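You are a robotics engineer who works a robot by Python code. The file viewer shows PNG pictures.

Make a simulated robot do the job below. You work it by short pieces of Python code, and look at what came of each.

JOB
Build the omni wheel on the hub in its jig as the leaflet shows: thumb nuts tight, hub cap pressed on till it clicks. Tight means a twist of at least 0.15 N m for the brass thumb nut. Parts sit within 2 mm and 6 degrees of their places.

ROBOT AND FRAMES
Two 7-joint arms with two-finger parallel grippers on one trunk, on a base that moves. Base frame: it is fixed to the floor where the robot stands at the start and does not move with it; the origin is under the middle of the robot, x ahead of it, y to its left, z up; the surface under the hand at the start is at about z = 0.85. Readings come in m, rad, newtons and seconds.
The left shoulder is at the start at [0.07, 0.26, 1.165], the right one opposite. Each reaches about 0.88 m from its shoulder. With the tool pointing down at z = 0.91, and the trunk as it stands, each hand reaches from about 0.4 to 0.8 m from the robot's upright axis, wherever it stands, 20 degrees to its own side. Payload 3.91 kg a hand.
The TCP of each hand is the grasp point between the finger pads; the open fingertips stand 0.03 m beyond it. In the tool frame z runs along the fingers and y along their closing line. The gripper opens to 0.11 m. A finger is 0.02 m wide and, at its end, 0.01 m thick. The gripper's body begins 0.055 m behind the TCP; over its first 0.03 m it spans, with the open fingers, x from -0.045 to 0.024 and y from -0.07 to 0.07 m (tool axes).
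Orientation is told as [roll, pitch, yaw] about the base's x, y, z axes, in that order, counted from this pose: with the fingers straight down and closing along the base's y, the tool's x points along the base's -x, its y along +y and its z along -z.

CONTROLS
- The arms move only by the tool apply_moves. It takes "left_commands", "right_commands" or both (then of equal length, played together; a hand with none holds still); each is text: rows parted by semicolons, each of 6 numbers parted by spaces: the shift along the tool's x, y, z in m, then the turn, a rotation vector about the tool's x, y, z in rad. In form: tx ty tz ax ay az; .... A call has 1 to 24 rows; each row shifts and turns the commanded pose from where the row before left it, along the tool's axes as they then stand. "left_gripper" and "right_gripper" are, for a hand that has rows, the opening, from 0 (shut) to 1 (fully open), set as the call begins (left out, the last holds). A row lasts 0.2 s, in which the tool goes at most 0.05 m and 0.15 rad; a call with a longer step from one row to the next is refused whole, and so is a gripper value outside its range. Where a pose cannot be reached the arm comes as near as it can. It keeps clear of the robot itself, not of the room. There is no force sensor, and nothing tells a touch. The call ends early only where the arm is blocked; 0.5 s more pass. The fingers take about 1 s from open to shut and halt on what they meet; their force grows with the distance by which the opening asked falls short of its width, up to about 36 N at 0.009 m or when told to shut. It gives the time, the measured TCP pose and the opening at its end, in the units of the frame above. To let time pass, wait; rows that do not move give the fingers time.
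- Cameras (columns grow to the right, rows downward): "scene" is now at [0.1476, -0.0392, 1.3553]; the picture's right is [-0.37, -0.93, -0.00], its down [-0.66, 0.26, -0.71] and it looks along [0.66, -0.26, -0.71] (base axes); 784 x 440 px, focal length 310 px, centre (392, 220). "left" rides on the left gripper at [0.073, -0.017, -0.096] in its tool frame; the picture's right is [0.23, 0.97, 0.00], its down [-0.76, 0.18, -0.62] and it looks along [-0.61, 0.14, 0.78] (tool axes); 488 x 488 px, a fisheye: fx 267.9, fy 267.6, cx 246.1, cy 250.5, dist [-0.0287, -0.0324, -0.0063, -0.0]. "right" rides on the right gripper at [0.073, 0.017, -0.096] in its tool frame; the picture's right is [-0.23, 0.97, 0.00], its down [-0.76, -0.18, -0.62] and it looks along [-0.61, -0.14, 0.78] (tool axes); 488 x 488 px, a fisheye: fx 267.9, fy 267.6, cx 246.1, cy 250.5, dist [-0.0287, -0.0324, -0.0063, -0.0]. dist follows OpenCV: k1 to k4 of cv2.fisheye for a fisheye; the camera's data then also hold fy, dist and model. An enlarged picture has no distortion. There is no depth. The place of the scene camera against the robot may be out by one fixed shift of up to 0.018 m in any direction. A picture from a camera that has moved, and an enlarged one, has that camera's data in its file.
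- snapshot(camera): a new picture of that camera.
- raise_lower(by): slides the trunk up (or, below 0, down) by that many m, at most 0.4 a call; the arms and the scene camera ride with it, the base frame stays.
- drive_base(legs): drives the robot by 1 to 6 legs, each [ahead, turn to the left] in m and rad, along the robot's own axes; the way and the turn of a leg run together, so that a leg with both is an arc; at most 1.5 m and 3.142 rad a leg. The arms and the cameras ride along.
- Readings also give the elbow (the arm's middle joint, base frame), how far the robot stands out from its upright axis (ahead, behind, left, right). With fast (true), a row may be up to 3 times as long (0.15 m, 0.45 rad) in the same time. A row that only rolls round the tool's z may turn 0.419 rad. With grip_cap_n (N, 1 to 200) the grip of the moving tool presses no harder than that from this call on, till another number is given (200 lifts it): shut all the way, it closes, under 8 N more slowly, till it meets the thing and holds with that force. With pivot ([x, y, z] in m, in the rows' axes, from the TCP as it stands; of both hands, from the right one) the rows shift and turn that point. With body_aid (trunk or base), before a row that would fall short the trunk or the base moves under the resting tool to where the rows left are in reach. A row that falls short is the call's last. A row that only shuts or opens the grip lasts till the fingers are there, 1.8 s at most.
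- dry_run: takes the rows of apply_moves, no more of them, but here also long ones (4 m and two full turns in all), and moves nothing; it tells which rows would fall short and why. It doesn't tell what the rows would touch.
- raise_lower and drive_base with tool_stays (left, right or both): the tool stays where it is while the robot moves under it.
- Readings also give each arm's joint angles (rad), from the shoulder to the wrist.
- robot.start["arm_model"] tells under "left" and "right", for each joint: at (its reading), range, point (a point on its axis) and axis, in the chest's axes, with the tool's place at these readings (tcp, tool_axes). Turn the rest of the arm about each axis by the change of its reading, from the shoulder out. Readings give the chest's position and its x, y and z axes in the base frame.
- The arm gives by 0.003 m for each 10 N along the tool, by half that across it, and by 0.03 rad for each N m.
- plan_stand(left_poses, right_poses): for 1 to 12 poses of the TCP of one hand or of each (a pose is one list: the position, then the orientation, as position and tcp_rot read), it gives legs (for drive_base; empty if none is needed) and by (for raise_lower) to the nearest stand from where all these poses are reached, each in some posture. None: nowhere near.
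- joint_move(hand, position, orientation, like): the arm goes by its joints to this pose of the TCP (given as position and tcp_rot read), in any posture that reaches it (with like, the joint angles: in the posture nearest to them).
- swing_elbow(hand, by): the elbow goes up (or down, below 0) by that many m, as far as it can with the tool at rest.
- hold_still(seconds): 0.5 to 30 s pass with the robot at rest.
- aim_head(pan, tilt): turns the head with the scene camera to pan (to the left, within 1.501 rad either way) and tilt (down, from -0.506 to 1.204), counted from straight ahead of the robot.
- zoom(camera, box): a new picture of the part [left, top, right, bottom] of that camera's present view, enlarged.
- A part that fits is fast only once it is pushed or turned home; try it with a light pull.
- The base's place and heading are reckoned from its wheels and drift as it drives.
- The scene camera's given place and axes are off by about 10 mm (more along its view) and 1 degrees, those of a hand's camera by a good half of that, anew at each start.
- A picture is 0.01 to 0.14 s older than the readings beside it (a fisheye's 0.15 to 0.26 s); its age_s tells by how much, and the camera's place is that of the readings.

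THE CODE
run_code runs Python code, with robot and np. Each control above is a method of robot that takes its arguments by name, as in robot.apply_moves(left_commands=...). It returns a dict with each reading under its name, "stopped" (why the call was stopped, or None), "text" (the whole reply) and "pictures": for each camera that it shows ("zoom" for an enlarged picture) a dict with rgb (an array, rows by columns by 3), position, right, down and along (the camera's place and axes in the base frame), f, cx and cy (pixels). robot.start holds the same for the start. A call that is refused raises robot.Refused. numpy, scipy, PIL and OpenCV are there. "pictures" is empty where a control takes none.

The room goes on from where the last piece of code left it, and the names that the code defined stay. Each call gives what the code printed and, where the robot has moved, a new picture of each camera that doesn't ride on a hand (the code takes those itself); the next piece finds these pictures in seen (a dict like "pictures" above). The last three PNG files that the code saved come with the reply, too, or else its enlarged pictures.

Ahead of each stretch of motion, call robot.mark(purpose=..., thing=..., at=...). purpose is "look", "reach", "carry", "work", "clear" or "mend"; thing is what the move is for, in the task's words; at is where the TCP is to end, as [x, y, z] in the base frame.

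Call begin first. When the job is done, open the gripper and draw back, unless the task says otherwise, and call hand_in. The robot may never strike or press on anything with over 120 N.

Request:
begin()

```text
The code runs in /workdir/runs/start0.
clock: 0.0
left_position: [0.3138, -0.0486, 1.1853]
left_tcp_rot: [0.0, -0.001, 0.002]
left_grip_width: 0.1102
left_joint angles: [2.436, -0.056, -1.484, 1.866, -1.262, 0.82, -2.616]
left_elbow: [0.3107, 0.2086, 1.4517]
right_position: [0.4002, -0.519, 1.0991]
right_tcp_rot: [0.001, -0.001, -0.001]
right_grip_width: 0.1098
right_joint angles: [-0.194, 2.445, -0.061, 1.934, -0.904, 0.672, 2.238]
right_elbow: [0.1557, -0.5049, 1.4448]
trunk travel left (down, up): [-0.675, 0.265]
robot x, y, heading: [-0.0009, -0.0014, -0.003]
stands out: [0.454, 0.284, 0.323, 0.589]
chest position: [-0.0, -0.0001, 1.1644]
chest axes: [[1.0, 0.0, -0.0001], [0.0, 1.0, 0.0002], [0.0001, -0.0002, 1.0]]
head pan, tilt: [-0.38, 0.784]
at 0 s; pictures: scene
```

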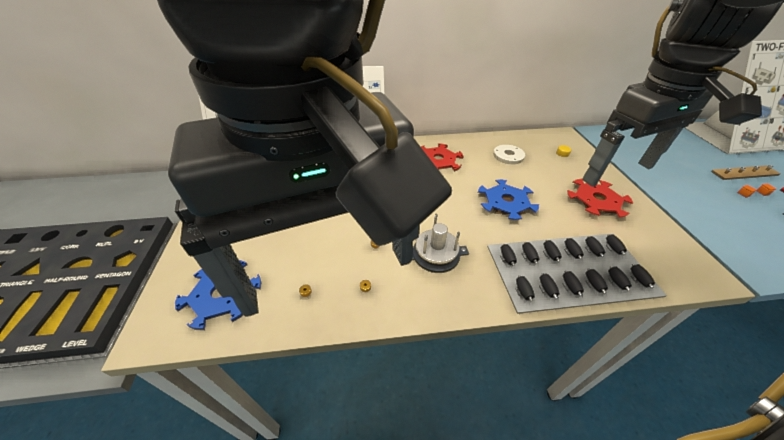

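```python
from PIL import Image
import json
print({k:v for k,v in robot.start.items() if k not in ('pictures','text')})
print({k:v for k,v in robot.start['pictures']['scene'].items() if k!='rgb'})
for c in ('left','right'):
    r=robot.snapshot(camera=c)
    p=r['pictures'][c]
    print({k:v for k,v in p.items() if k!='rgb'})
    Image.fromarray(p['rgb']).resize((976,976),Image.LANCZOS).save(f'{c}0.png')
print(r['text'])
```

```text
{'stopped': None, 'clock': 0.0, 'left_position': [0.3138, -0.0486, 1.1853], 'left_tcp_rot': [0.0, -0.001, 0.002], 'left_grip_width': 0.1102, 'left_joint angles': [2.436, -0.056, -1.484, 1.866, -1.262, 0.82, -2.616], 'left_elbow': [0.3107, 0.2086, 1.4517], 'right_position': [0.4002, -0.519, 1.0991], 'right_tcp_rot': [0.001, -0.001, -0.001], 'right_grip_width': 0.1098, 'right_joint angles': [-0.194, 2.445, -0.061, 1.934, -0.904, 0.672, 2.238], 'right_elbow': [0.1557, -0.5049, 1.4448], 'trunk travel left (down, up)': [-0.675, 0.265], 'robot x, y, heading': [-0.0009, -0.0014, -0.003], 'stands out': [0.454, 0.284, 0.323, 0.589], 'chest position': [-0.0, -0.0001, 1.1644], 'chest axes': [[1.0, 0.0, -0.0001], [0.0, 1.0, 0.0002], [0.0001, -0.0002, 1.0]], 'head pan, tilt': [-0.38, 0.784], 'arm_model': {'left': {'at': [2.43578, -0.0555, -1.4844, 1.86558, -1.2617, 0.81996, -2.61555], 'range': [[-1.15192, 2.96706], [-0.40143, 2.56563], [-2.56563, 2.56563], [0.03491, 2.51327], [-1.46608, 1.46608], [-2.00713, 2.00713], [-3.00197, 3.00197]], 'point': [[0.0699, 0.1881, 0.0], [0.0699, 0.2604, 0.0], [0.1434, 0.2541, 0.0863], [0.3117, 0.2086, 0.288], [0.2638, -0.0191, 0.2626], [0.3129, -0.0476, 0.2097], [0.3129, -0.0476, 0.1547]], 'axis': [[0.0, -1.0, 0.0002], [-0.7612, 0.0002, 0.6486], [-0.6476, 0.0553, -0.76], [0.7552, -0.0864, -0.6498], [-0.5901, 0.342, -0.7313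], [0.5016, 0.8651, -0.0001], [-0.0002, 0.0002, 1.0]], 'slides': [False, False, False, False, False, False, False], 'tcp': [0.3129, -0.0476, 0.0197], 'tool_axes': [[-1.0, -0.0006, -0.0002], [-0.0006, 1.0, -0.0002], [0.0002, -0.0002, -1.0]]}, 'right': {'at': [-0.19356, 2.44556, -0.06056, 1.934, -0.90426, 0.67125, 2.23716], 'range': [[-1.15192, 2.96706], [-0.40143, 2.56563], [-2.56563, 2.56563], [0.03491, 2.51327], [-1.46608, 1.46608], [-2.00713, 2.00713], [-3.00197, 3.00197]], 'point': [[0.0699, -0.1875, 0.0001], [0.0699, -0.2599, 0.0001], [0.0866, -0.3326, 0.0856], [0.1558, -0.5039, 0.278], [0.3695, -0.4802, 0.1853], [0.3995, -0.5181, 0.1247], [0.3995, -0.518, 0.0697]], 'axis': [[0.0, -1.0, 0.0002], [-0.9814, 0.0, 0.1922], [0.1475, -0.6411, 0.7532], [0.1824, 0.7661, 0.6163], [0.4832, -0.6157, 0.6224], [0.7858, 0.6185, 0.0018], [0.0017, 0.0008, -1.0]], 'slides': [False, False, False, False, False, False, False], 'tcp': [0.3998, -0.5179, -0.0653], 'tool_axes': [[-1.0, -0.0006, -0.0017], [-0.0006, 1.0, 0.0008], [0.0017, 0.0008, -1.0]]}}}
{'position': array([ 0.1476, -0.0392,  1.3553]), 'right': array([-3.708e-01, -9.287e-01, -2.000e-04]), 'down': array([-0.6551,  0.2617, -0.7088]), 'along': array([ 0.6583, -0.2627, -0.7055]), 'f': 309.5, 'cx': 392.0, 'cy': 220.0, 'age_s': 0.112}
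{'position': array([ 0.2416, -0.0643,  1.2812]), 'right': array([-0.2273,  0.9738,  0.001 ]), 'down': array([0.7614, 0.1771, 0.6236]), 'along': array([ 0.6071,  0.1426, -0.7818]), 'f': 267.9, 'cx': 246.1, 'cy': 250.5, 'fy': 267.6, 'dist': array([-0.0287, -0.0324, -0.0063, -0.    ]), 'model': 'fisheye', 'age_s': 0.19}
{'position': array([ 0.3277, -0.5023,  1.1953]), 'right': array([0.227 , 0.9739, 0.0016]), 'down': array([ 0.7598, -0.1781,  0.6253]), 'along': array([ 0.6092, -0.1407, -0.7804]), 'f': 267.9, 'cx': 246.1, 'cy': 250.5, 'fy': 267.6, 'dist': array([-0.0287, -0.0324, -0.0063, -0.    ]), 'model': 'fisheye', 'age_s': 0.253}
taken
at 0 s; pictures: left0.png, right0.png
```

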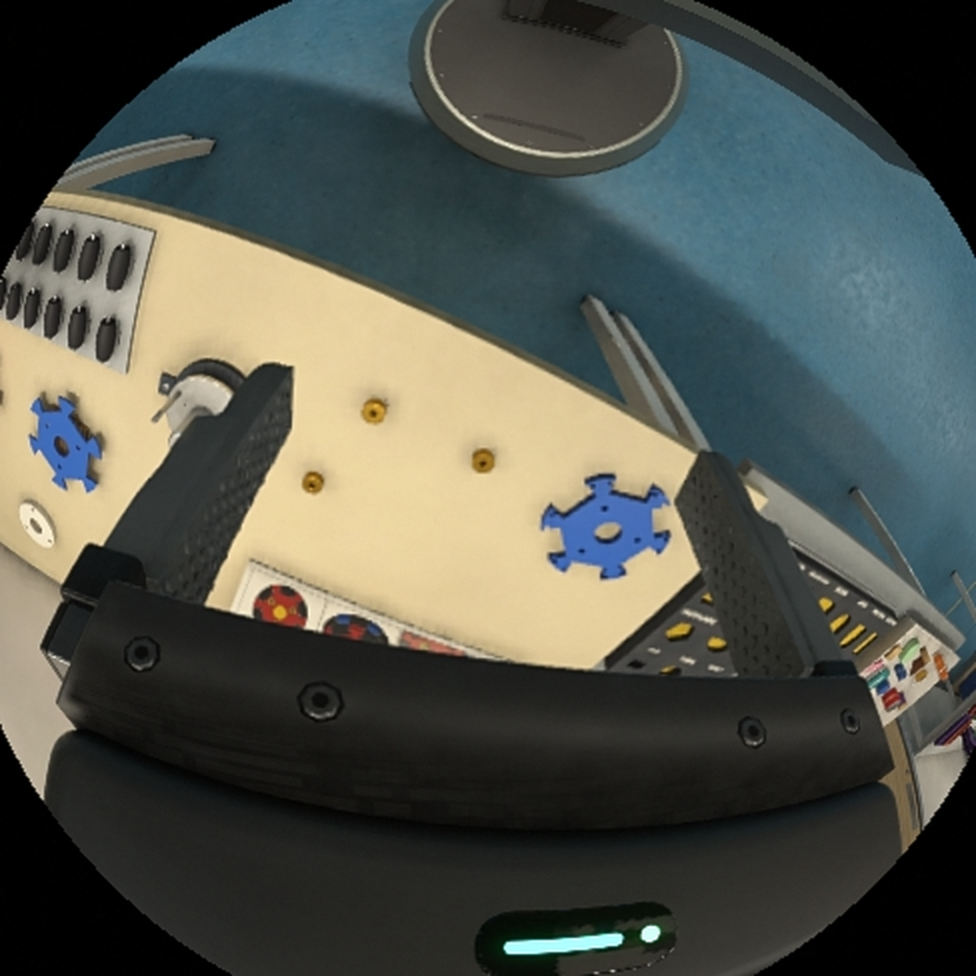

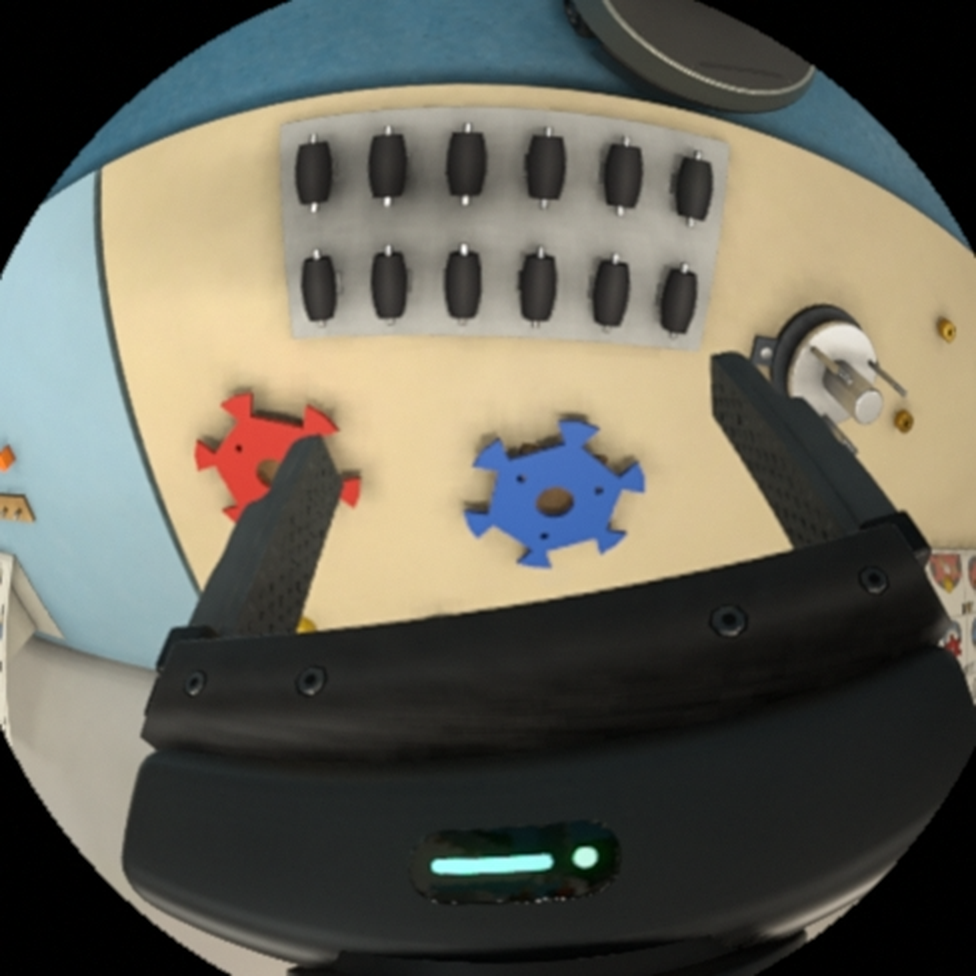

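```python
def Z(cam,box,name=None):
    r=robot.zoom(camera=cam,box=[int(b) for b in box])
    p=r['pictures']['zoom']
    if name: Image.fromarray(p['rgb']).save(name)
    return p
p=Z('scene',[390,190,490,290],'a.png'); print({k:v for k,v in p.items() if k!='rgb'},p['rgb'].shape)
p=Z('scene',[400,120,660,240],'b.png'); print(p['rgb'].shape)
p=Z('scene',[480,220,680,320],'c.png')
```

```text
{'position': array([ 0.1476, -0.0392,  1.3553]), 'right': array([-3.708e-01, -9.287e-01, -2.000e-04]), 'down': array([-0.6551,  0.2617, -0.7088]), 'along': array([ 0.6583, -0.2627, -0.7055]), 'f': 1362.0, 'cx': 180.8, 'cy': 132.0, 'age_s': 0.112} (440, 784, 3)
(440, 784, 3)
at 0 s; pictures: a.png, b.png, c.png
```

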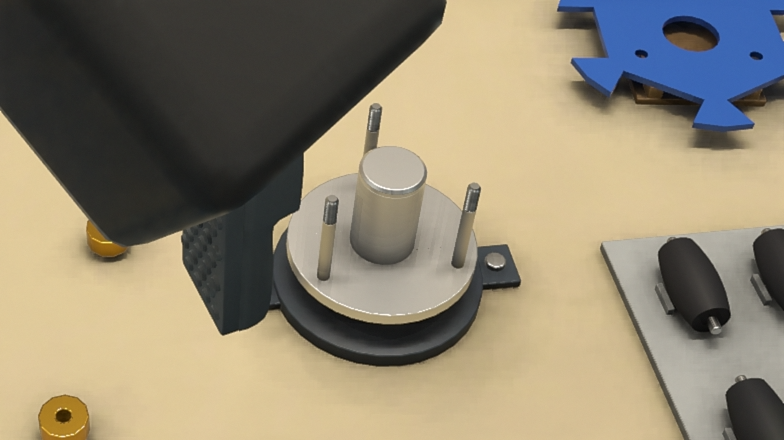

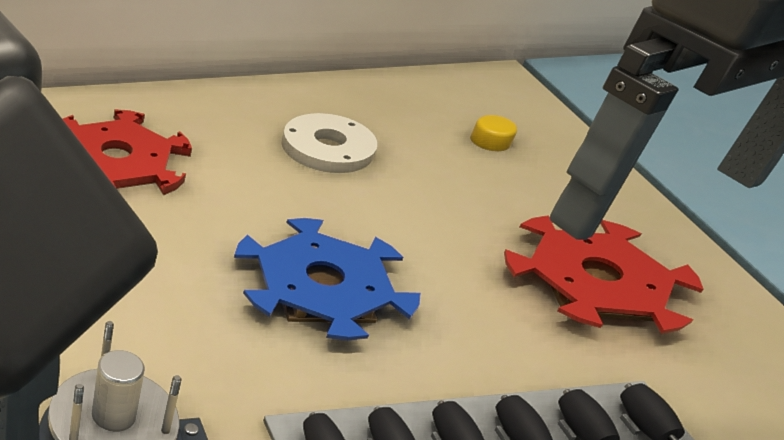

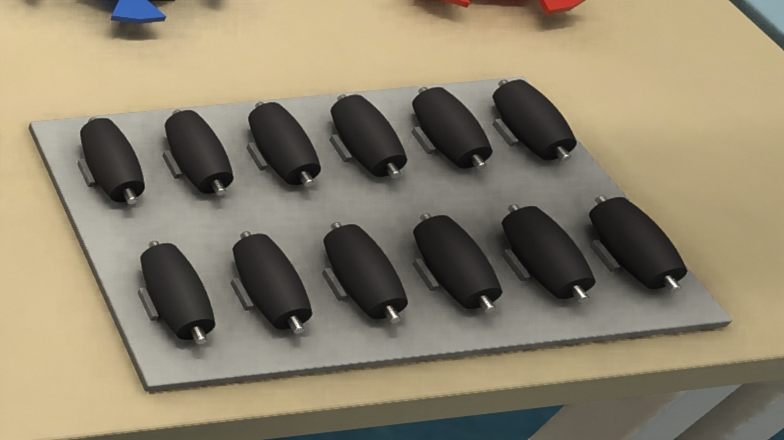

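```python
import cv2
from scipy.spatial.transform import Rotation as Rot, Slerp
np.set_printoptions(precision=4,suppress=True,linewidth=150)
R0=np.diag([-1.,1,-1])
def rpy2R(r): return Rot.from_euler('xyz',r).as_matrix()@R0
def R2rpy(R): return Rot.from_matrix(R@R0).as_euler('xyz')
def ray(p,u,v):
    if p.get('model')=='fisheye':
        K=np.array([[p['f'],0,p['cx']],[0,p['fy'],p['cy']],[0,0,1]])
        xy=cv2.fisheye.undistortPoints(np.array([[[u,v]]],float),K,np.array(p['dist'],float))[0,0]
    else: xy=((u-p['cx'])/p['f'],(v-p['cy'])/p['f'])
    d=xy[0]*np.array(p['right'])+xy[1]*np.array(p['down'])+np.array(p['along'])
    return d/np.linalg.norm(d)
def hit(p,u,v,z):
    d=ray(p,u,v); o=np.array(p['position']); return o+d*(z-o[2])/d[2]
S0=robot.start['pictures']['scene']
for n,(u,v) in dict(blueL=(218,295),nut1=(305,291),nut2=(366,286),nut3=(376,241),hub=(437,252),redfar=(440,157),spacer=(509,154),cap=(564,151),blueR=(508,199),redR=(600,198),fl=(105,372),fr=(750,298),br=(573,127),trayA=(488,245),trayB=(518,313),trayC=(666,295)).items():
    print(n,hit(S0,u,v,0.85))
```

```text
blueL [0.5555 0.1468 0.85  ]
nut1 [ 0.504  -0.0052  0.85  ]
nut2 [ 0.4719 -0.1152  0.85  ]
nut3 [ 0.5721 -0.1712  0.85  ]
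hub [ 0.4958 -0.2797  0.85  ]
redfar [ 0.8086 -0.4533  0.85  ]
spacer [ 0.7471 -0.6495  0.85  ]
cap [ 0.6997 -0.8117  0.85  ]
blueR [ 0.5809 -0.5223  0.85  ]
redR [ 0.499  -0.7374  0.85  ]
fl [0.474  0.3095 0.85  ]
fr [ 0.1843 -0.7654  0.85  ]
br [ 0.8023 -0.9464  0.85  ]
trayA [ 0.4724 -0.39    0.85  ]
trayB [ 0.3184 -0.3484  0.85  ]
trayC [ 0.2462 -0.6274  0.85  ]
at 0 s; pictures: none, as the robot has not moved
```

```python
ST=dict(robot.start)
cmd={h:(np.array(ST[h+'_position'],float),rpy2R(ST[h+'_tcp_rot'])) for h in ('left','right')}
def meas(h): return np.array(ST[h+'_position'],float),rpy2R(ST[h+'_tcp_rot'])
def upd(r):
    for k,v in r.items():
        if k not in('pictures','text'): ST[k]=v
def Ryaw(y): return rpy2R([0,0,y])
def torows(start,poses):
    p,R=start; rows=[]
    for q,Q in poses:
        t=R.T@(q-p); a=Rot.from_matrix(R.T@Q).as_rotvec()
        rows.append(np.r_[t,a]); p,R=q,Q
    return rows
def fmt(rows): return '; '.join(' '.join(f'{x:.6f}' for x in r) for r in rows)
def seg(a,b,n=None,v=0.04,w=0.13,ease=True):
    (p,R),(q,Q)=a,b
    rv=Rot.from_matrix(Q@R.T).as_rotvec()
    if n is None:
        k=1.3 if ease else 1
        n=max(1,int(np.ceil(k*max(np.linalg.norm(q-p)/v,np.linalg.norm(rv)/w))))
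    out=[]
    for i in range(1,n+1):
        s=i/n
        if ease and n>2: s=s-0.3*np.sin(2*np.pi*s)/(2*np.pi)
        out.append((p+(q-p)*s,Rot.from_rotvec(rv*s).as_matrix()@R))
    return out
def show(h):
    p,R=meas(h); c,C=cmd[h]
    print(h,'t=%.1f'%ST['clock'],'pos',p,'rpy',np.array(ST[h+'_tcp_rot']),'err mm',(p-c)*1000,'rot err',Rot.from_matrix(R@C.T).as_rotvec(),'w',ST[h+'_grip_width'],'q',ST[h+'_joint angles'])
def play(h,poses,grip=None,**kw):
    first=True
    while poses:
        part,poses=poses[:24],poses[24:]
        a={h+'_commands':fmt(torows(cmd[h],part))}
        if grip is not None and first: a[h+'_gripper']=float(grip)
        r=robot.apply_moves(**a,**kw); upd(r); first=False
        cmd[h]=part[-1]
        if r['stopped']:
            print('STOPPED',r['stopped']); print(r['text']); break
    show(h); return r
def dry(h,poses):
    r=robot.dry_run(**{h+'_commands':fmt(torows(cmd[h],poses))}); print(r['text']); return r
tgt=(np.array([0.42,0.22,1.12]),Ryaw(0))
dry('left',[tgt])
robot.mark(purpose='look',thing='leaflet',at=list(tgt[0]))
r=play('left',seg(cmd['left'],tgt))
print(r['text']); print(r['pictures'].keys())
```

```text
left hand would fall short: row 1 (row 1: joint 3, 7 at its end (1 is at the shoulder); short by 0.024 m and 0.0 rad; the last pose is in reach with the trunk moved by -0.05 m; with body_aid the robot looks for a place from which the rows are in reach)
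left t=2.9 pos [0.4089 0.1948 1.1256] rpy [-0.001  0.006 -0.002] err mm [-11.1 -25.2   5.6] rot err [-0.001  0.006 -0.002] w 0.1102 q [2.789, 0.258, -2.562, 2.178, -0.538, 0.719, -3.016]
clock: 2.9
left_position: [0.4089, 0.1948, 1.1256]
left_tcp_rot: [-0.001, 0.006, -0.002]
left_grip_width: 0.1102
left_joint angles: [2.789, 0.258, -2.562, 2.178, -0.538, 0.719, -3.016]
left_elbow: [0.2212, 0.341, 1.5033]
left hand out of reach, approached as far as the arm can: row 9 (row 9: joint 3, 7 at its end (1 is at the shoulder); short by 0.007 m and 0.0 rad)
right_position: [0.4003, -0.5191, 1.099]
right_tcp_rot: [0.001, -0.001, -0.001]
right_grip_width: 0.1098
right_joint angles: [-0.195, 2.445, -0.061, 1.934, -0.904, 0.67, 2.236]
right_elbow: [0.1557, -0.5049, 1.4448]
left joints allow a turn about the tool's z of: [0.0, -5.934]
trunk travel left (down, up): [-0.675, 0.265]
robot x, y, heading: [-0.0009, -0.0014, -0.003]
stands out: [0.458, 0.284, 0.412, 0.589]
chest position: [-0.0001, 0.0001, 1.1646]
chest axes: [[1.0, 0.0002, 0.0], [-0.0002, 1.0, 0.0001], [0.0, -0.0001, 1.0]]
head pan, tilt: [-0.38, 0.784]
dict_keys([])
at 3 s; pictures: scene
```

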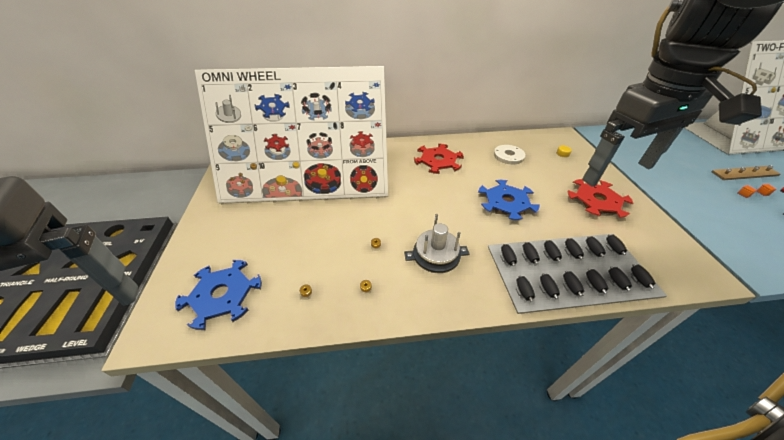

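```python
p=Z('scene',[190,60,400,210],'a.png')
p=Z('scene',[198,78,298,128],'b.png')
p=Z('scene',[288,76,388,126],'c.png')
```

```text
at 3 s; pictures: a.png, b.png, c.png
```

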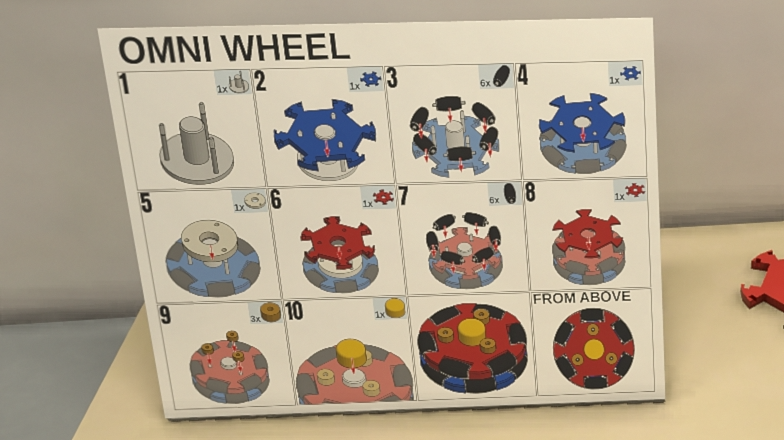

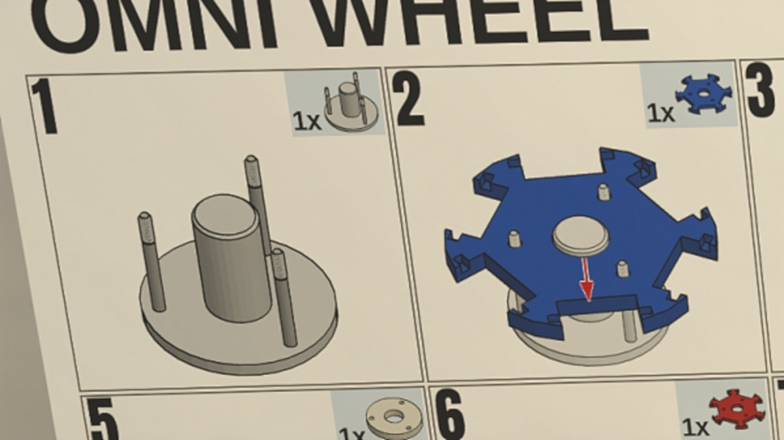

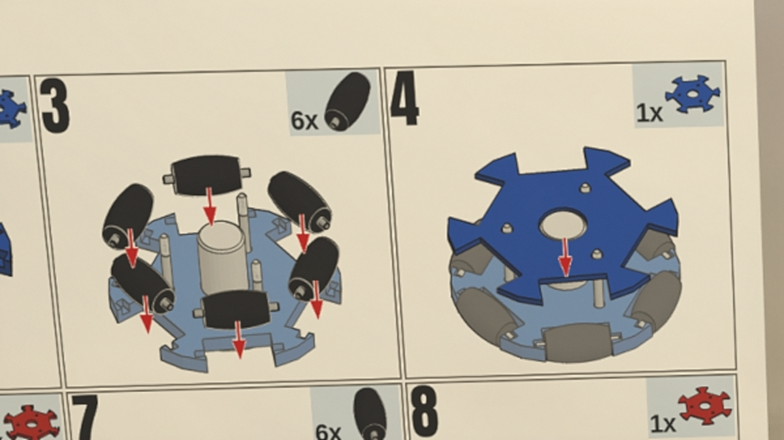

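```python
p=Z('scene',[202,118,302,168],'a.png')
p=Z('scene',[290,116,390,166],'b.png')
p=Z('scene',[208,155,308,205],'c.png')
```

```text
at 3 s; pictures: a.png, b.png, c.png
```

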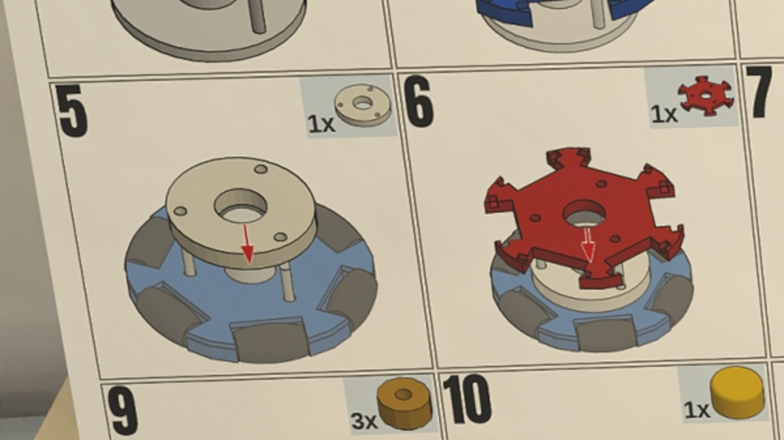

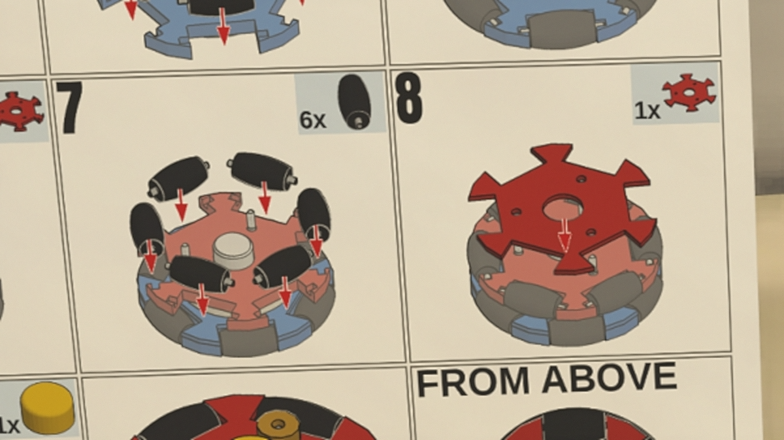

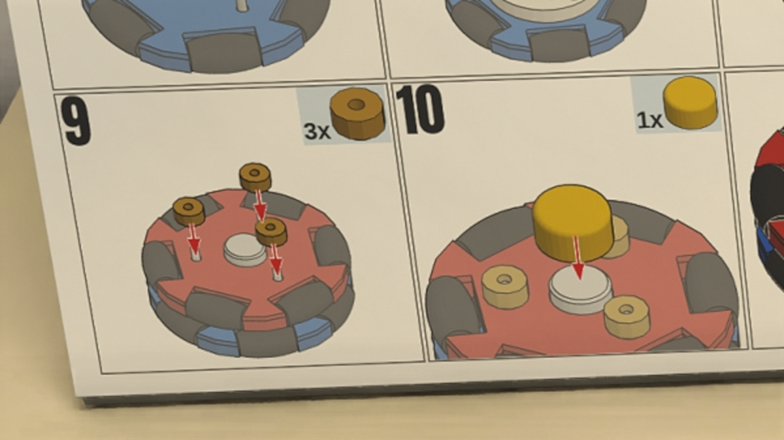

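```python
p=Z('scene',[295,152,395,202],'a.png')
p=Z('scene',[165,255,275,335],'b.png')
p=Z('scene',[405,135,475,180],'c.png')
```

```text
at 3 s; pictures: a.png, b.png, c.png
```

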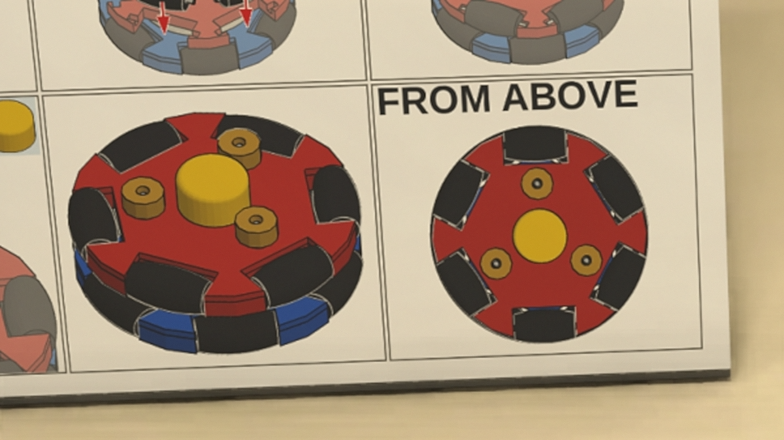

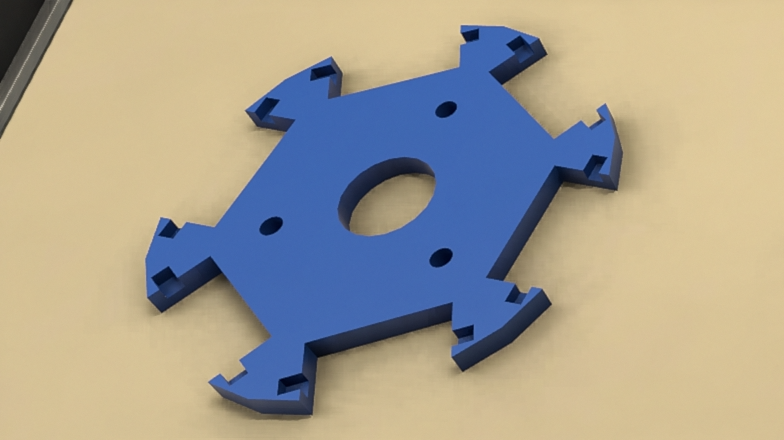

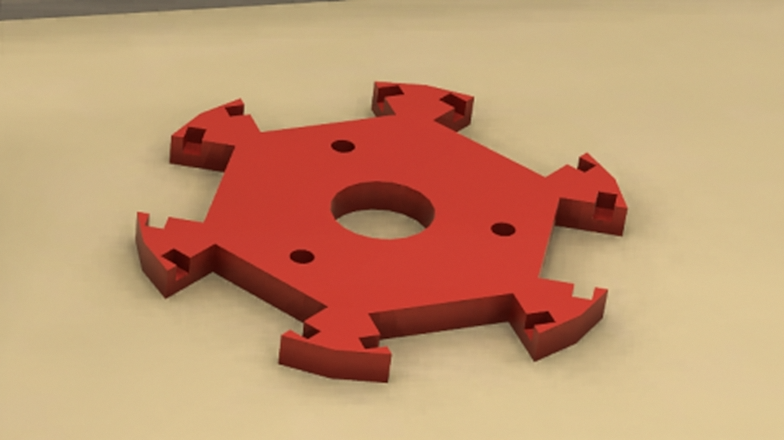

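```python
def snap(c,name=None,scale=2):
    r=robot.snapshot(camera=c); p=r['pictures'][c]
    if name:
        im=Image.fromarray(p['rgb']); im.resize((im.width*scale,im.height*scale),Image.LANCZOS).save(name)
    return p
L1=snap('left','a.png')
p=Z('right',[130,40,380,200],'b.png'); print({k:v for k,v in p.items() if k!='rgb'},p['rgb'].shape)
p=Z('right',[365,140,465,240],'c.png'); print({k:v for k,v in p.items() if k!='rgb'},p['rgb'].shape)
```

```text
{'position': array([ 0.3278, -0.5024,  1.1952]), 'right': array([0.2268, 0.9739, 0.0016]), 'down': array([ 0.7598, -0.178 ,  0.6253]), 'along': array([ 0.6093, -0.1406, -0.7804]), 'f': 322.7, 'cx': 218.9, 'cy': 486.3, 'age_s': 0.258} (488, 488, 3)
{'position': array([ 0.3278, -0.5024,  1.1952]), 'right': array([0.2268, 0.9739, 0.0016]), 'down': array([ 0.7598, -0.178 ,  0.6253]), 'along': array([ 0.6093, -0.1406, -0.7804]), 'f': 580.8, 'cx': -278.9, 'cy': 449.8, 'age_s': 0.258} (488, 488, 3)
at 3 s; pictures: a.png, b.png, c.png
```

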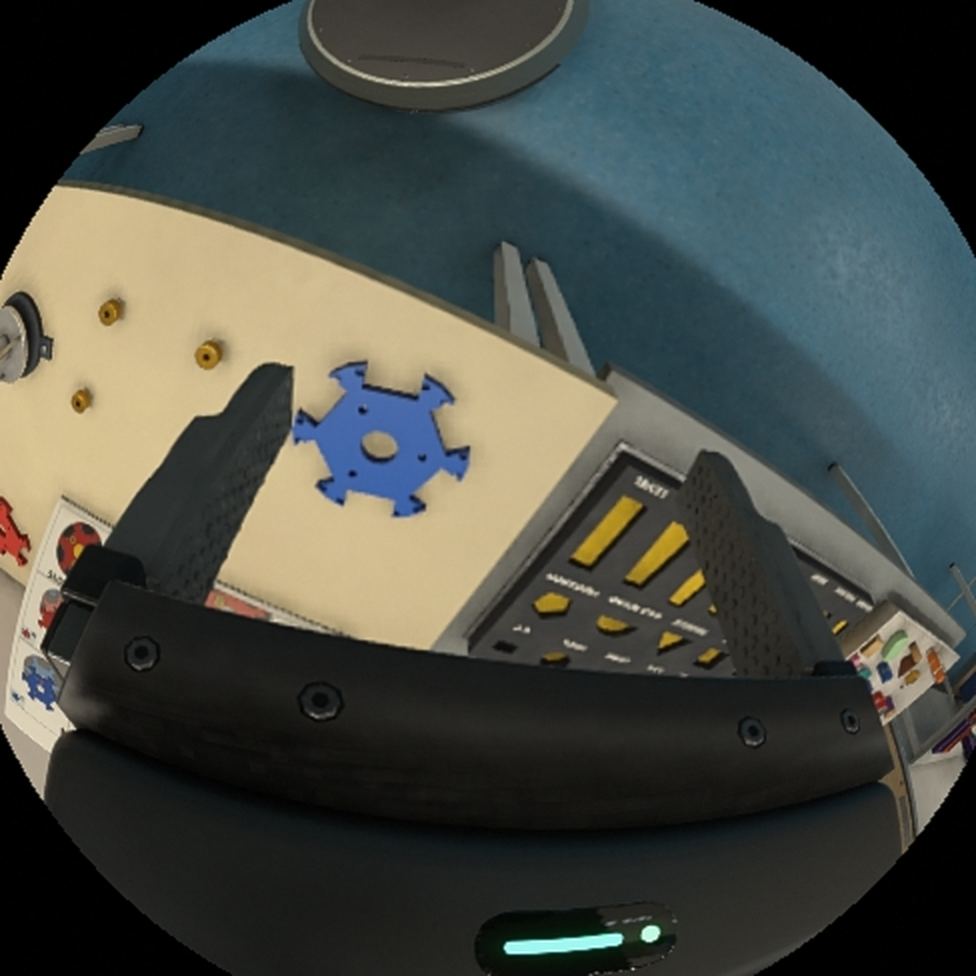

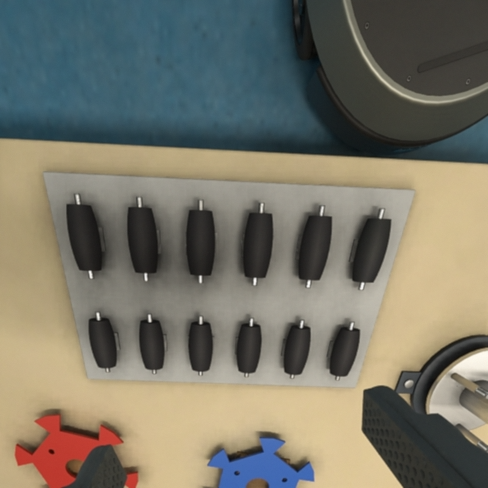

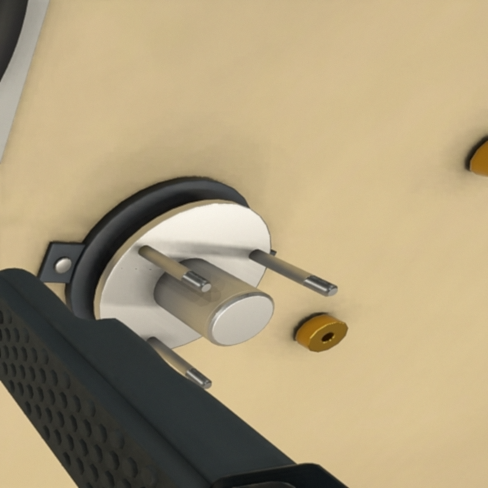

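```python
import copy
CAL={c:np.zeros(6) for c in ('scene','left','right')}   # correction in camera frame: shift(3), rotvec(3)
def campose(p,cal=None):
    Rc=np.c_[p['right'],p['down'],p['along']]
    U,_,Vt=np.linalg.svd(Rc); Rc=U@Vt
    c=(CAL[p['cam']] if cal is None else cal)
    return np.array(p['position'])+Rc@c[:3], Rc@Rot.from_rotvec(c[3:]).as_matrix()
def proj(p,X,cal=None):
    o,Rc=campose(p,cal); Y=(np.atleast_2d(X)-o)@Rc
    x=Y[:,:2]/Y[:,2:3]
    if p.get('model')=='fisheye':
        r=np.hypot(Y[:,0],Y[:,1])+1e-12; th=np.arctan2(r,Y[:,2]); k=p['dist']
        td=th*(1+k[0]*th**2+k[1]*th**4+k[2]*th**6+k[3]*th**8)
        return np.c_[p['f']*td*Y[:,0]/r+p['cx'],p['fy']*td*Y[:,1]/r+p['cy']]
    return np.c_[p['f']*x[:,0]+p['cx'],p['f']*x[:,1]+p['cy']]
def ray(p,u,v):
    o,Rc=campose(p)
    if p.get('model')=='fisheye':
        K=np.array([[p['f'],0,p['cx']],[0,p['fy'],p['cy']],[0,0,1]])
        xy=cv2.fisheye.undistortPoints(np.array([[[u,v]]],float),K,np.array(p['dist'],float))[0,0]
    else: xy=((u-p['cx'])/p['f'],(v-p['cy'])/p['f'])
    d=Rc@np.array([xy[0],xy[1],1.]); return o,d/np.linalg.norm(d)
def hit(p,u,v,z):
    o,d=ray(p,u,v); return o+d*(z-o[2])/d[2]
def tag(p,c):
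    p=dict(p); p['cam']=c; p['clock']=ST['clock']; p['base']=list(ST['robot x, y, heading'])
    if c!='scene': p['tcp']=meas(c); p['w']=ST[c+'_grip_width']
    return p
def snap(c,name=None,scale=2):
    p=tag(robot.snapshot(camera=c)['pictures'][c],c)
    if name:
        im=Image.fromarray(p['rgb']); im.resize((im.width*scale,im.height*scale),Image.LANCZOS).save(name)
    return p
def Z(cam,box,name=None,scale=1):
    p=tag(robot.zoom(camera=cam,box=[int(round(b)) for b in box])['pictures']['zoom'],cam)
    if name:
        im=Image.fromarray(p['rgb']); im.resize((im.width*scale,im.height*scale),Image.LANCZOS).save(name)
    return p
def Zat(cam,X,rad,name=None,full=None,scale=1):
    f=full if full is not None else snap(cam)
    X=np.array(X,float); o,Rc=campose(f); d=X-o; d/=np.linalg.norm(d)
    a=np.cross(d,Rc[:,1]); a/=np.linalg.norm(a); b=np.cross(d,a)
    pts=np.array([X+rad*(np.cos(t)*a+np.sin(t)*b) for t in np.linspace(0,6.283,16)])
    uv=proj(f,pts); H,W=f['rgb'].shape[:2]
    box=[max(0,uv[:,0].min()),max(0,uv[:,1].min()),min(W,uv[:,0].max()),min(H,uv[:,1].max())]
    return Z(cam,box,name,scale)
def rect(p,c,half,z,res=0.0002):
    n=int(2*half/res); g=(np.arange(n)+0.5)*res-half
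    yy,xx=np.meshgrid(-g,-g)   # up = +x, left = +y
    X=np.c_[c[0]+xx.ravel(),c[1]+yy.ravel(),np.full(n*n,z)]
    uv=proj(p,X).reshape(n,n,2).astype(np.float32)-0.5
    return cv2.remap(p['rgb'],uv[...,0],uv[...,1],cv2.INTER_CUBIC)
S0=tag(S0,'scene')
SF=snap('scene'); LF=snap('left'); RF=snap('right')
sb=Zat('scene',[0.555,0.147,0.855],0.075,full=SF)
lb=Z('left',[140,170,245,270],'b.png',2)
print(sb['f'],lb['f'])
print(hit(LF,189,222,0.857))
im=np.hstack([rect(sb,[0.555,0.147],0.09,0.857,0.00025),rect(lb,[0.555,0.147],0.09,0.857,0.00025)])
Image.fromarray(im).save('a.png')
```

```text
1640.9 1127.0
[0.5805 0.1403 0.857 ]
at 3 s; pictures: b.png, a.png
```

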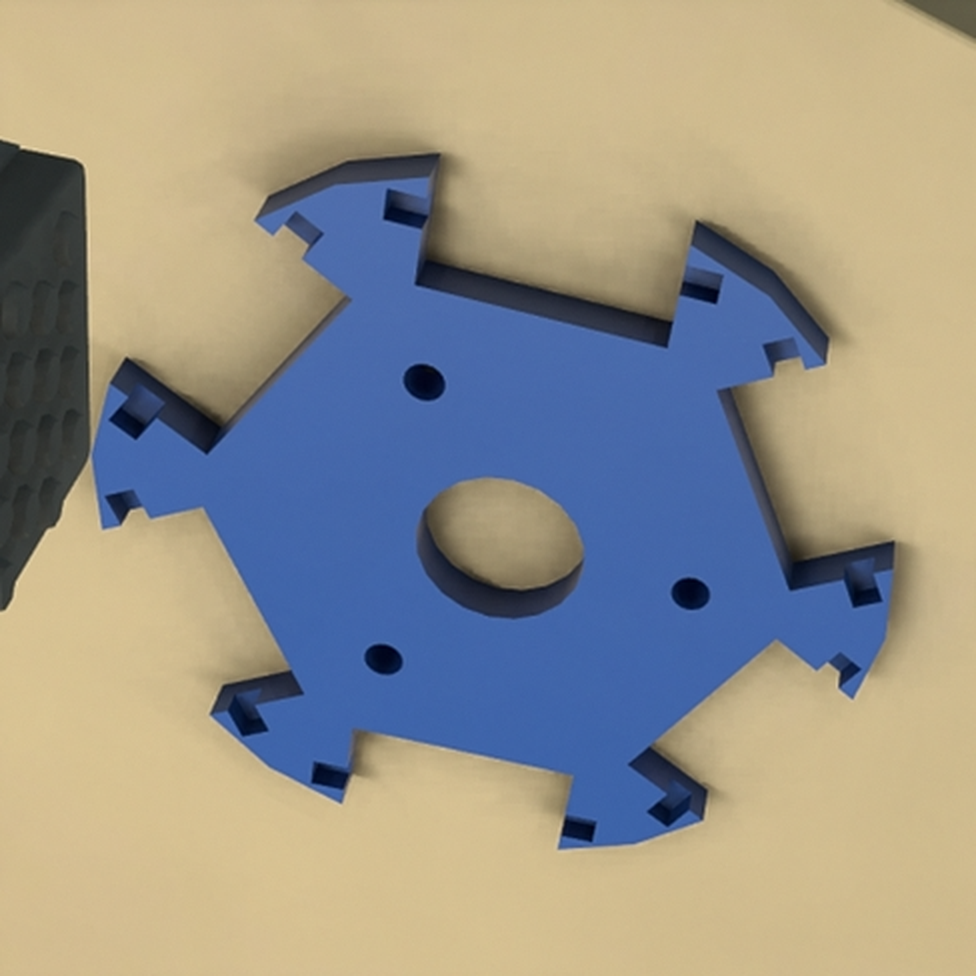

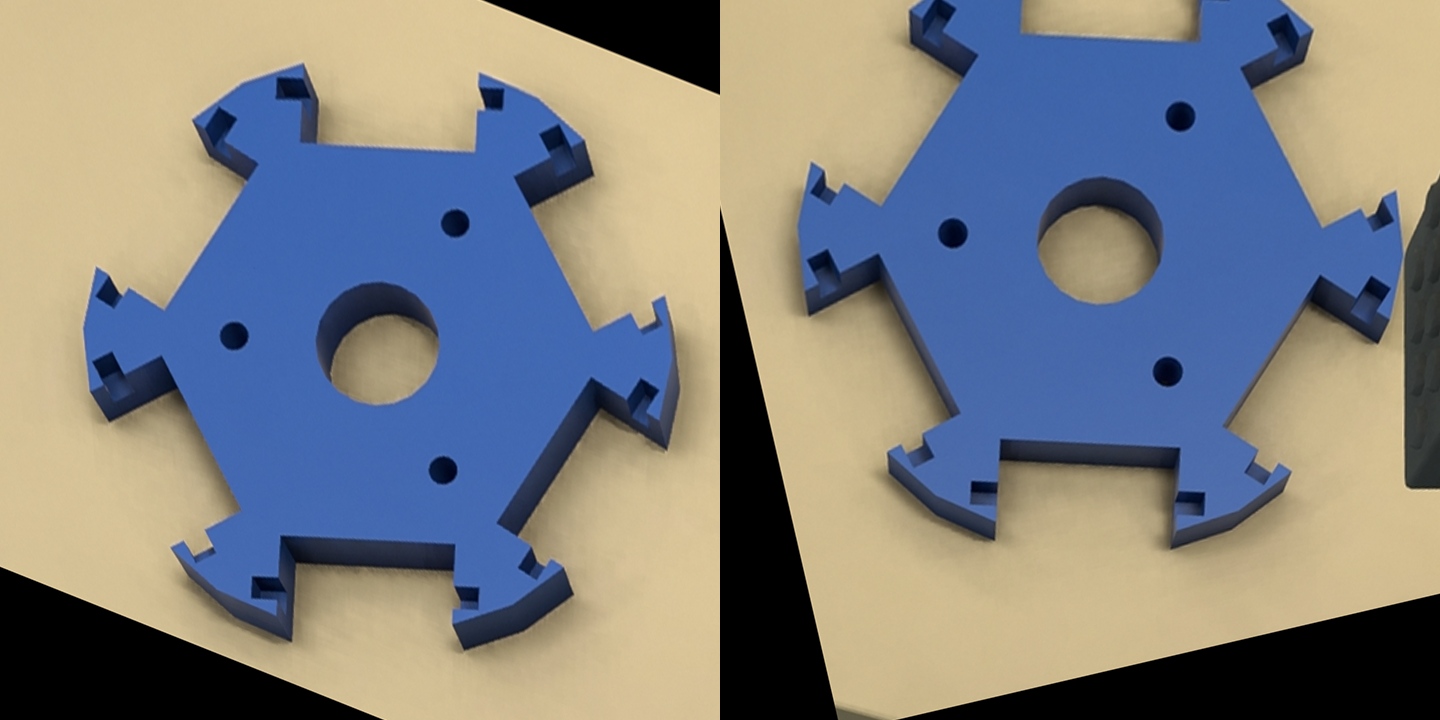

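```python
from scipy.optimize import least_squares
from scipy.ndimage import map_coordinates, gaussian_filter, gaussian_filter1d
def rot2(a): return np.array([[np.cos(a),-np.sin(a),0],[np.sin(a),np.cos(a),0],[0,0,1]])
PD=dict(a=0.0495,g=0.022,Ro=0.074,Ra=0.074,rc=0.0155,rh=0.0035,Rs=0.036,rn=0.0625,wn=0.0025,ln=0.007,t=0.009)
def line_s(p,q,n,m=0.12):
    p=np.array(p,float);q=np.array(q,float); s=np.linspace(m,1-m,n)[:,None]
    return p+(q-p)*s, np.tile((q-p)/np.linalg.norm(q-p),(n,1))
def circ_s(c,r,n,sgn=1,a0=0,a1=2*np.pi):
    t=a0+(np.arange(n)+0.5)/n*(a1-a0)
    return np.array(c,float)+r*np.c_[np.cos(t),np.sin(t),0*t], sgn*np.c_[-np.sin(t),np.cos(t),0*t]
def plate_model(D,notch=True,holeang=np.pi/6,outer=True):
    # top face at z=0, gaps at k*60deg; edges run with material on their left (seen from above)
    P=[];T=[]
    a,g=D['a'],D['g']; xo=np.sqrt(D['Ro']**2-g*g); apex=D['Ra']*np.array([np.cos(np.pi/6),np.sin(np.pi/6),0])
    L=[line_s([a,-g,0],[a,g,0],14,0.06)]
    if notch:
        r0,r1,ln=D['rn']-D['wn'],D['rn']+D['wn'],D['ln']
        L+=[line_s([a,g,0],[r0,g,0],4,.2),line_s([r0,-g,0],[a,-g,0],4,.2),
            line_s([r0,g,0],[r0,g+ln,0],2,.33),line_s([r0,g+ln,0],[r1,g+ln,0],1,.5),line_s([r1,g+ln,0],[r1,g,0],2,.33),
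            line_s([r1,-g,0],[r1,-g-ln,0],2,.33),line_s([r1,-g-ln,0],[r0,-g-ln,0],1,.5),line_s([r0,-g-ln,0],[r0,-g,0],2,.33)]
    else:
        L+=[line_s([a,g,0],[xo,g,0],8),line_s([xo,-g,0],[a,-g,0],8)]
    if outer: L+=[line_s([xo,g,0],apex,5,.15),line_s(apex*[1,-1,1],[xo,-g,0],5,.15)]
    p0=np.vstack([l[0] for l in L]);t0=np.vstack([l[1] for l in L])
    for k in range(6):
        R=rot2(k*np.pi/3);P.append(p0@R.T);T.append(t0@R.T)
    c=circ_s([0,0,0],D['rc'],32,-1);P.append(c[0]);T.append(c[1])
    for k in range(3):
        an=holeang+k*2*np.pi/3
        c=circ_s([D['Rs']*np.cos(an),D['Rs']*np.sin(an),0],D['rh'],10,-1);P.append(c[0]);T.append(c[1])
    return np.vstack(P),np.vstack(T)
def fimg(p):
    if 'fl' not in p: p['fl']=gaussian_filter(p['rgb'].astype(np.float32),(0.6,0.6,0))
    return p['fl']
def samp(p,uv):
    im=fimg(p); sh=uv.shape[:-1]; u=uv[...,0].ravel()-0.5; v=uv[...,1].ravel()-0.5
    return np.stack([map_coordinates(im[...,c],[v,u],order=1,mode='nearest') for c in range(3)],-1).reshape(*sh,3)
def find_edges(p,uv,nn,win,inside=None,ming=4.0):
    # nn: unit normal pointing out of the material; returns edge points and validity
    s=np.arange(-win-3,win+3.01,0.25)
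    pr=samp(p,uv[:,None,:]+s[None,:,None]*nn[:,None,:])
    g=np.linalg.norm(gaussian_filter1d(pr,2,axis=1,order=1,mode='nearest'),axis=2)*4
    H,W=p['rgb'].shape[:2]; out=np.zeros(len(uv)); ok=np.zeros(len(uv),bool)
    for i in range(len(uv)):
        if not(3<uv[i,0]<W-3 and 3<uv[i,1]<H-3): continue
        gi=g[i]; pk=np.where((gi[1:-1]>gi[:-2])&(gi[1:-1]>=gi[2:])&(gi[1:-1]>ming)&(np.abs(s[1:-1])<=win))[0]+1
        if inside is not None: pk=[k for k in pk if inside(pr[i,max(0,k-9)])]
        if len(pk)==0: continue
        pk=np.array(pk); gm=gi[pk].max(); pk=pk[gi[pk]>0.2*gm]
        k=pk[np.argmin(np.abs(s[pk]))]
        d=0.5*(gi[k-1]-gi[k+1])/(gi[k-1]-2*gi[k]+gi[k+1]-1e-9)
        out[i]=s[k]+0.25*d; ok[i]=True
    return uv+out[:,None]*nn, ok
def normals(p,X,T):
    uv=proj(p,X); d=proj(p,X+1e-4*T)-uv; d/=np.linalg.norm(d,axis=1)[:,None]+1e-12
    return uv,np.c_[-d[:,1],d[:,0]]
def place(x,P):  # x = x,y,z,yaw,(rx,ry)
    R=rot2(x[3])
    if len(x)>4: R=Rot.from_rotvec([x[4],x[5],0]).as_matrix()@R
    return P@R.T+x[:3],R
isblue=lambda c: c[2]>1.5*c[0]+10 and c[2]>105
isred=lambda c: c[0]>2*c[1] and c[0]>130
def fit_obj(pics,model,x0,inside=None,wins=(10,6,3,2),free=None,prior=None,ming=4.0):
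    P,T=model; x=np.array(x0,float); free=list(range(len(x))) if free is None else free
    for win in wins:
        obs=[]
        for p in pics:
            X,R=place(x,P); uv,nn=normals(p,X,T@R.T); e,ok=find_edges(p,uv,nn,win,inside,ming); obs.append((p,e,nn,ok))
        def res(y):
            z=x.copy(); z[free]=y; X,_=place(z,P)
            r=[((proj(p,X[ok])-e[ok])*nn[ok]).sum(1) for p,e,nn,ok in obs]
            if prior is not None: r.append(prior(z))
            return np.concatenate(r)
        s=least_squares(res,x[free],loss='cauchy',f_scale=max(0.4,win/5),x_scale=0.001); x[free]=s.x
    r=res(s.x); 
    return x,obs,dict(n=len(r),mad=float(1.48*np.median(np.abs(r))))
def overlay(p,pts,name=None,scale=2,cols=((255,255,0),(0,255,0),(255,0,255),(0,255,255)),uvs=()):
    im=cv2.resize(p['rgb'],None,fx=scale,fy=scale,interpolation=cv2.INTER_CUBIC)
    L=[proj(p,X) for X in pts]+list(uvs)
    for j,uv in enumerate(L):
        for u,v in uv:
            if abs(u)<1e4 and abs(v)<1e4: cv2.circle(im,(int((u*scale-0.5)*16),int((v*scale-0.5)*16)),20,cols[j%len(cols)],-1,cv2.LINE_AA,4)
    if name: Image.fromarray(im).save(name)
    return im
M=plate_model(PD)
xs,os_,q=fit_obj([sb],M,[0.555+0.004,0.147-0.0045,0.857,np.radians(-3),0,0],isblue,(14,8,4,2)); print(xs,q)
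xl,ol,q=fit_obj([lb],M,[0.585,0.142,0.857,np.radians(-3),0,0],isblue,(14,8,4,2)); print(xl,q)
overlay(sb,[place(xs,M[0])[0]],'a.png'); _=overlay(lb,[place(xl,M[0])[0]],'b.png')
```

```text
[ 0.561   0.1434  0.8547 -0.0473  0.0037  0.0064] {'n': 274, 'mad': 0.32814505457207377}
[ 0.5789  0.1428  0.8658 -0.0495 -0.0009  0.0015] {'n': 267, 'mad': 0.2735170143466642}
at 3 s; pictures: a.png, b.png
```

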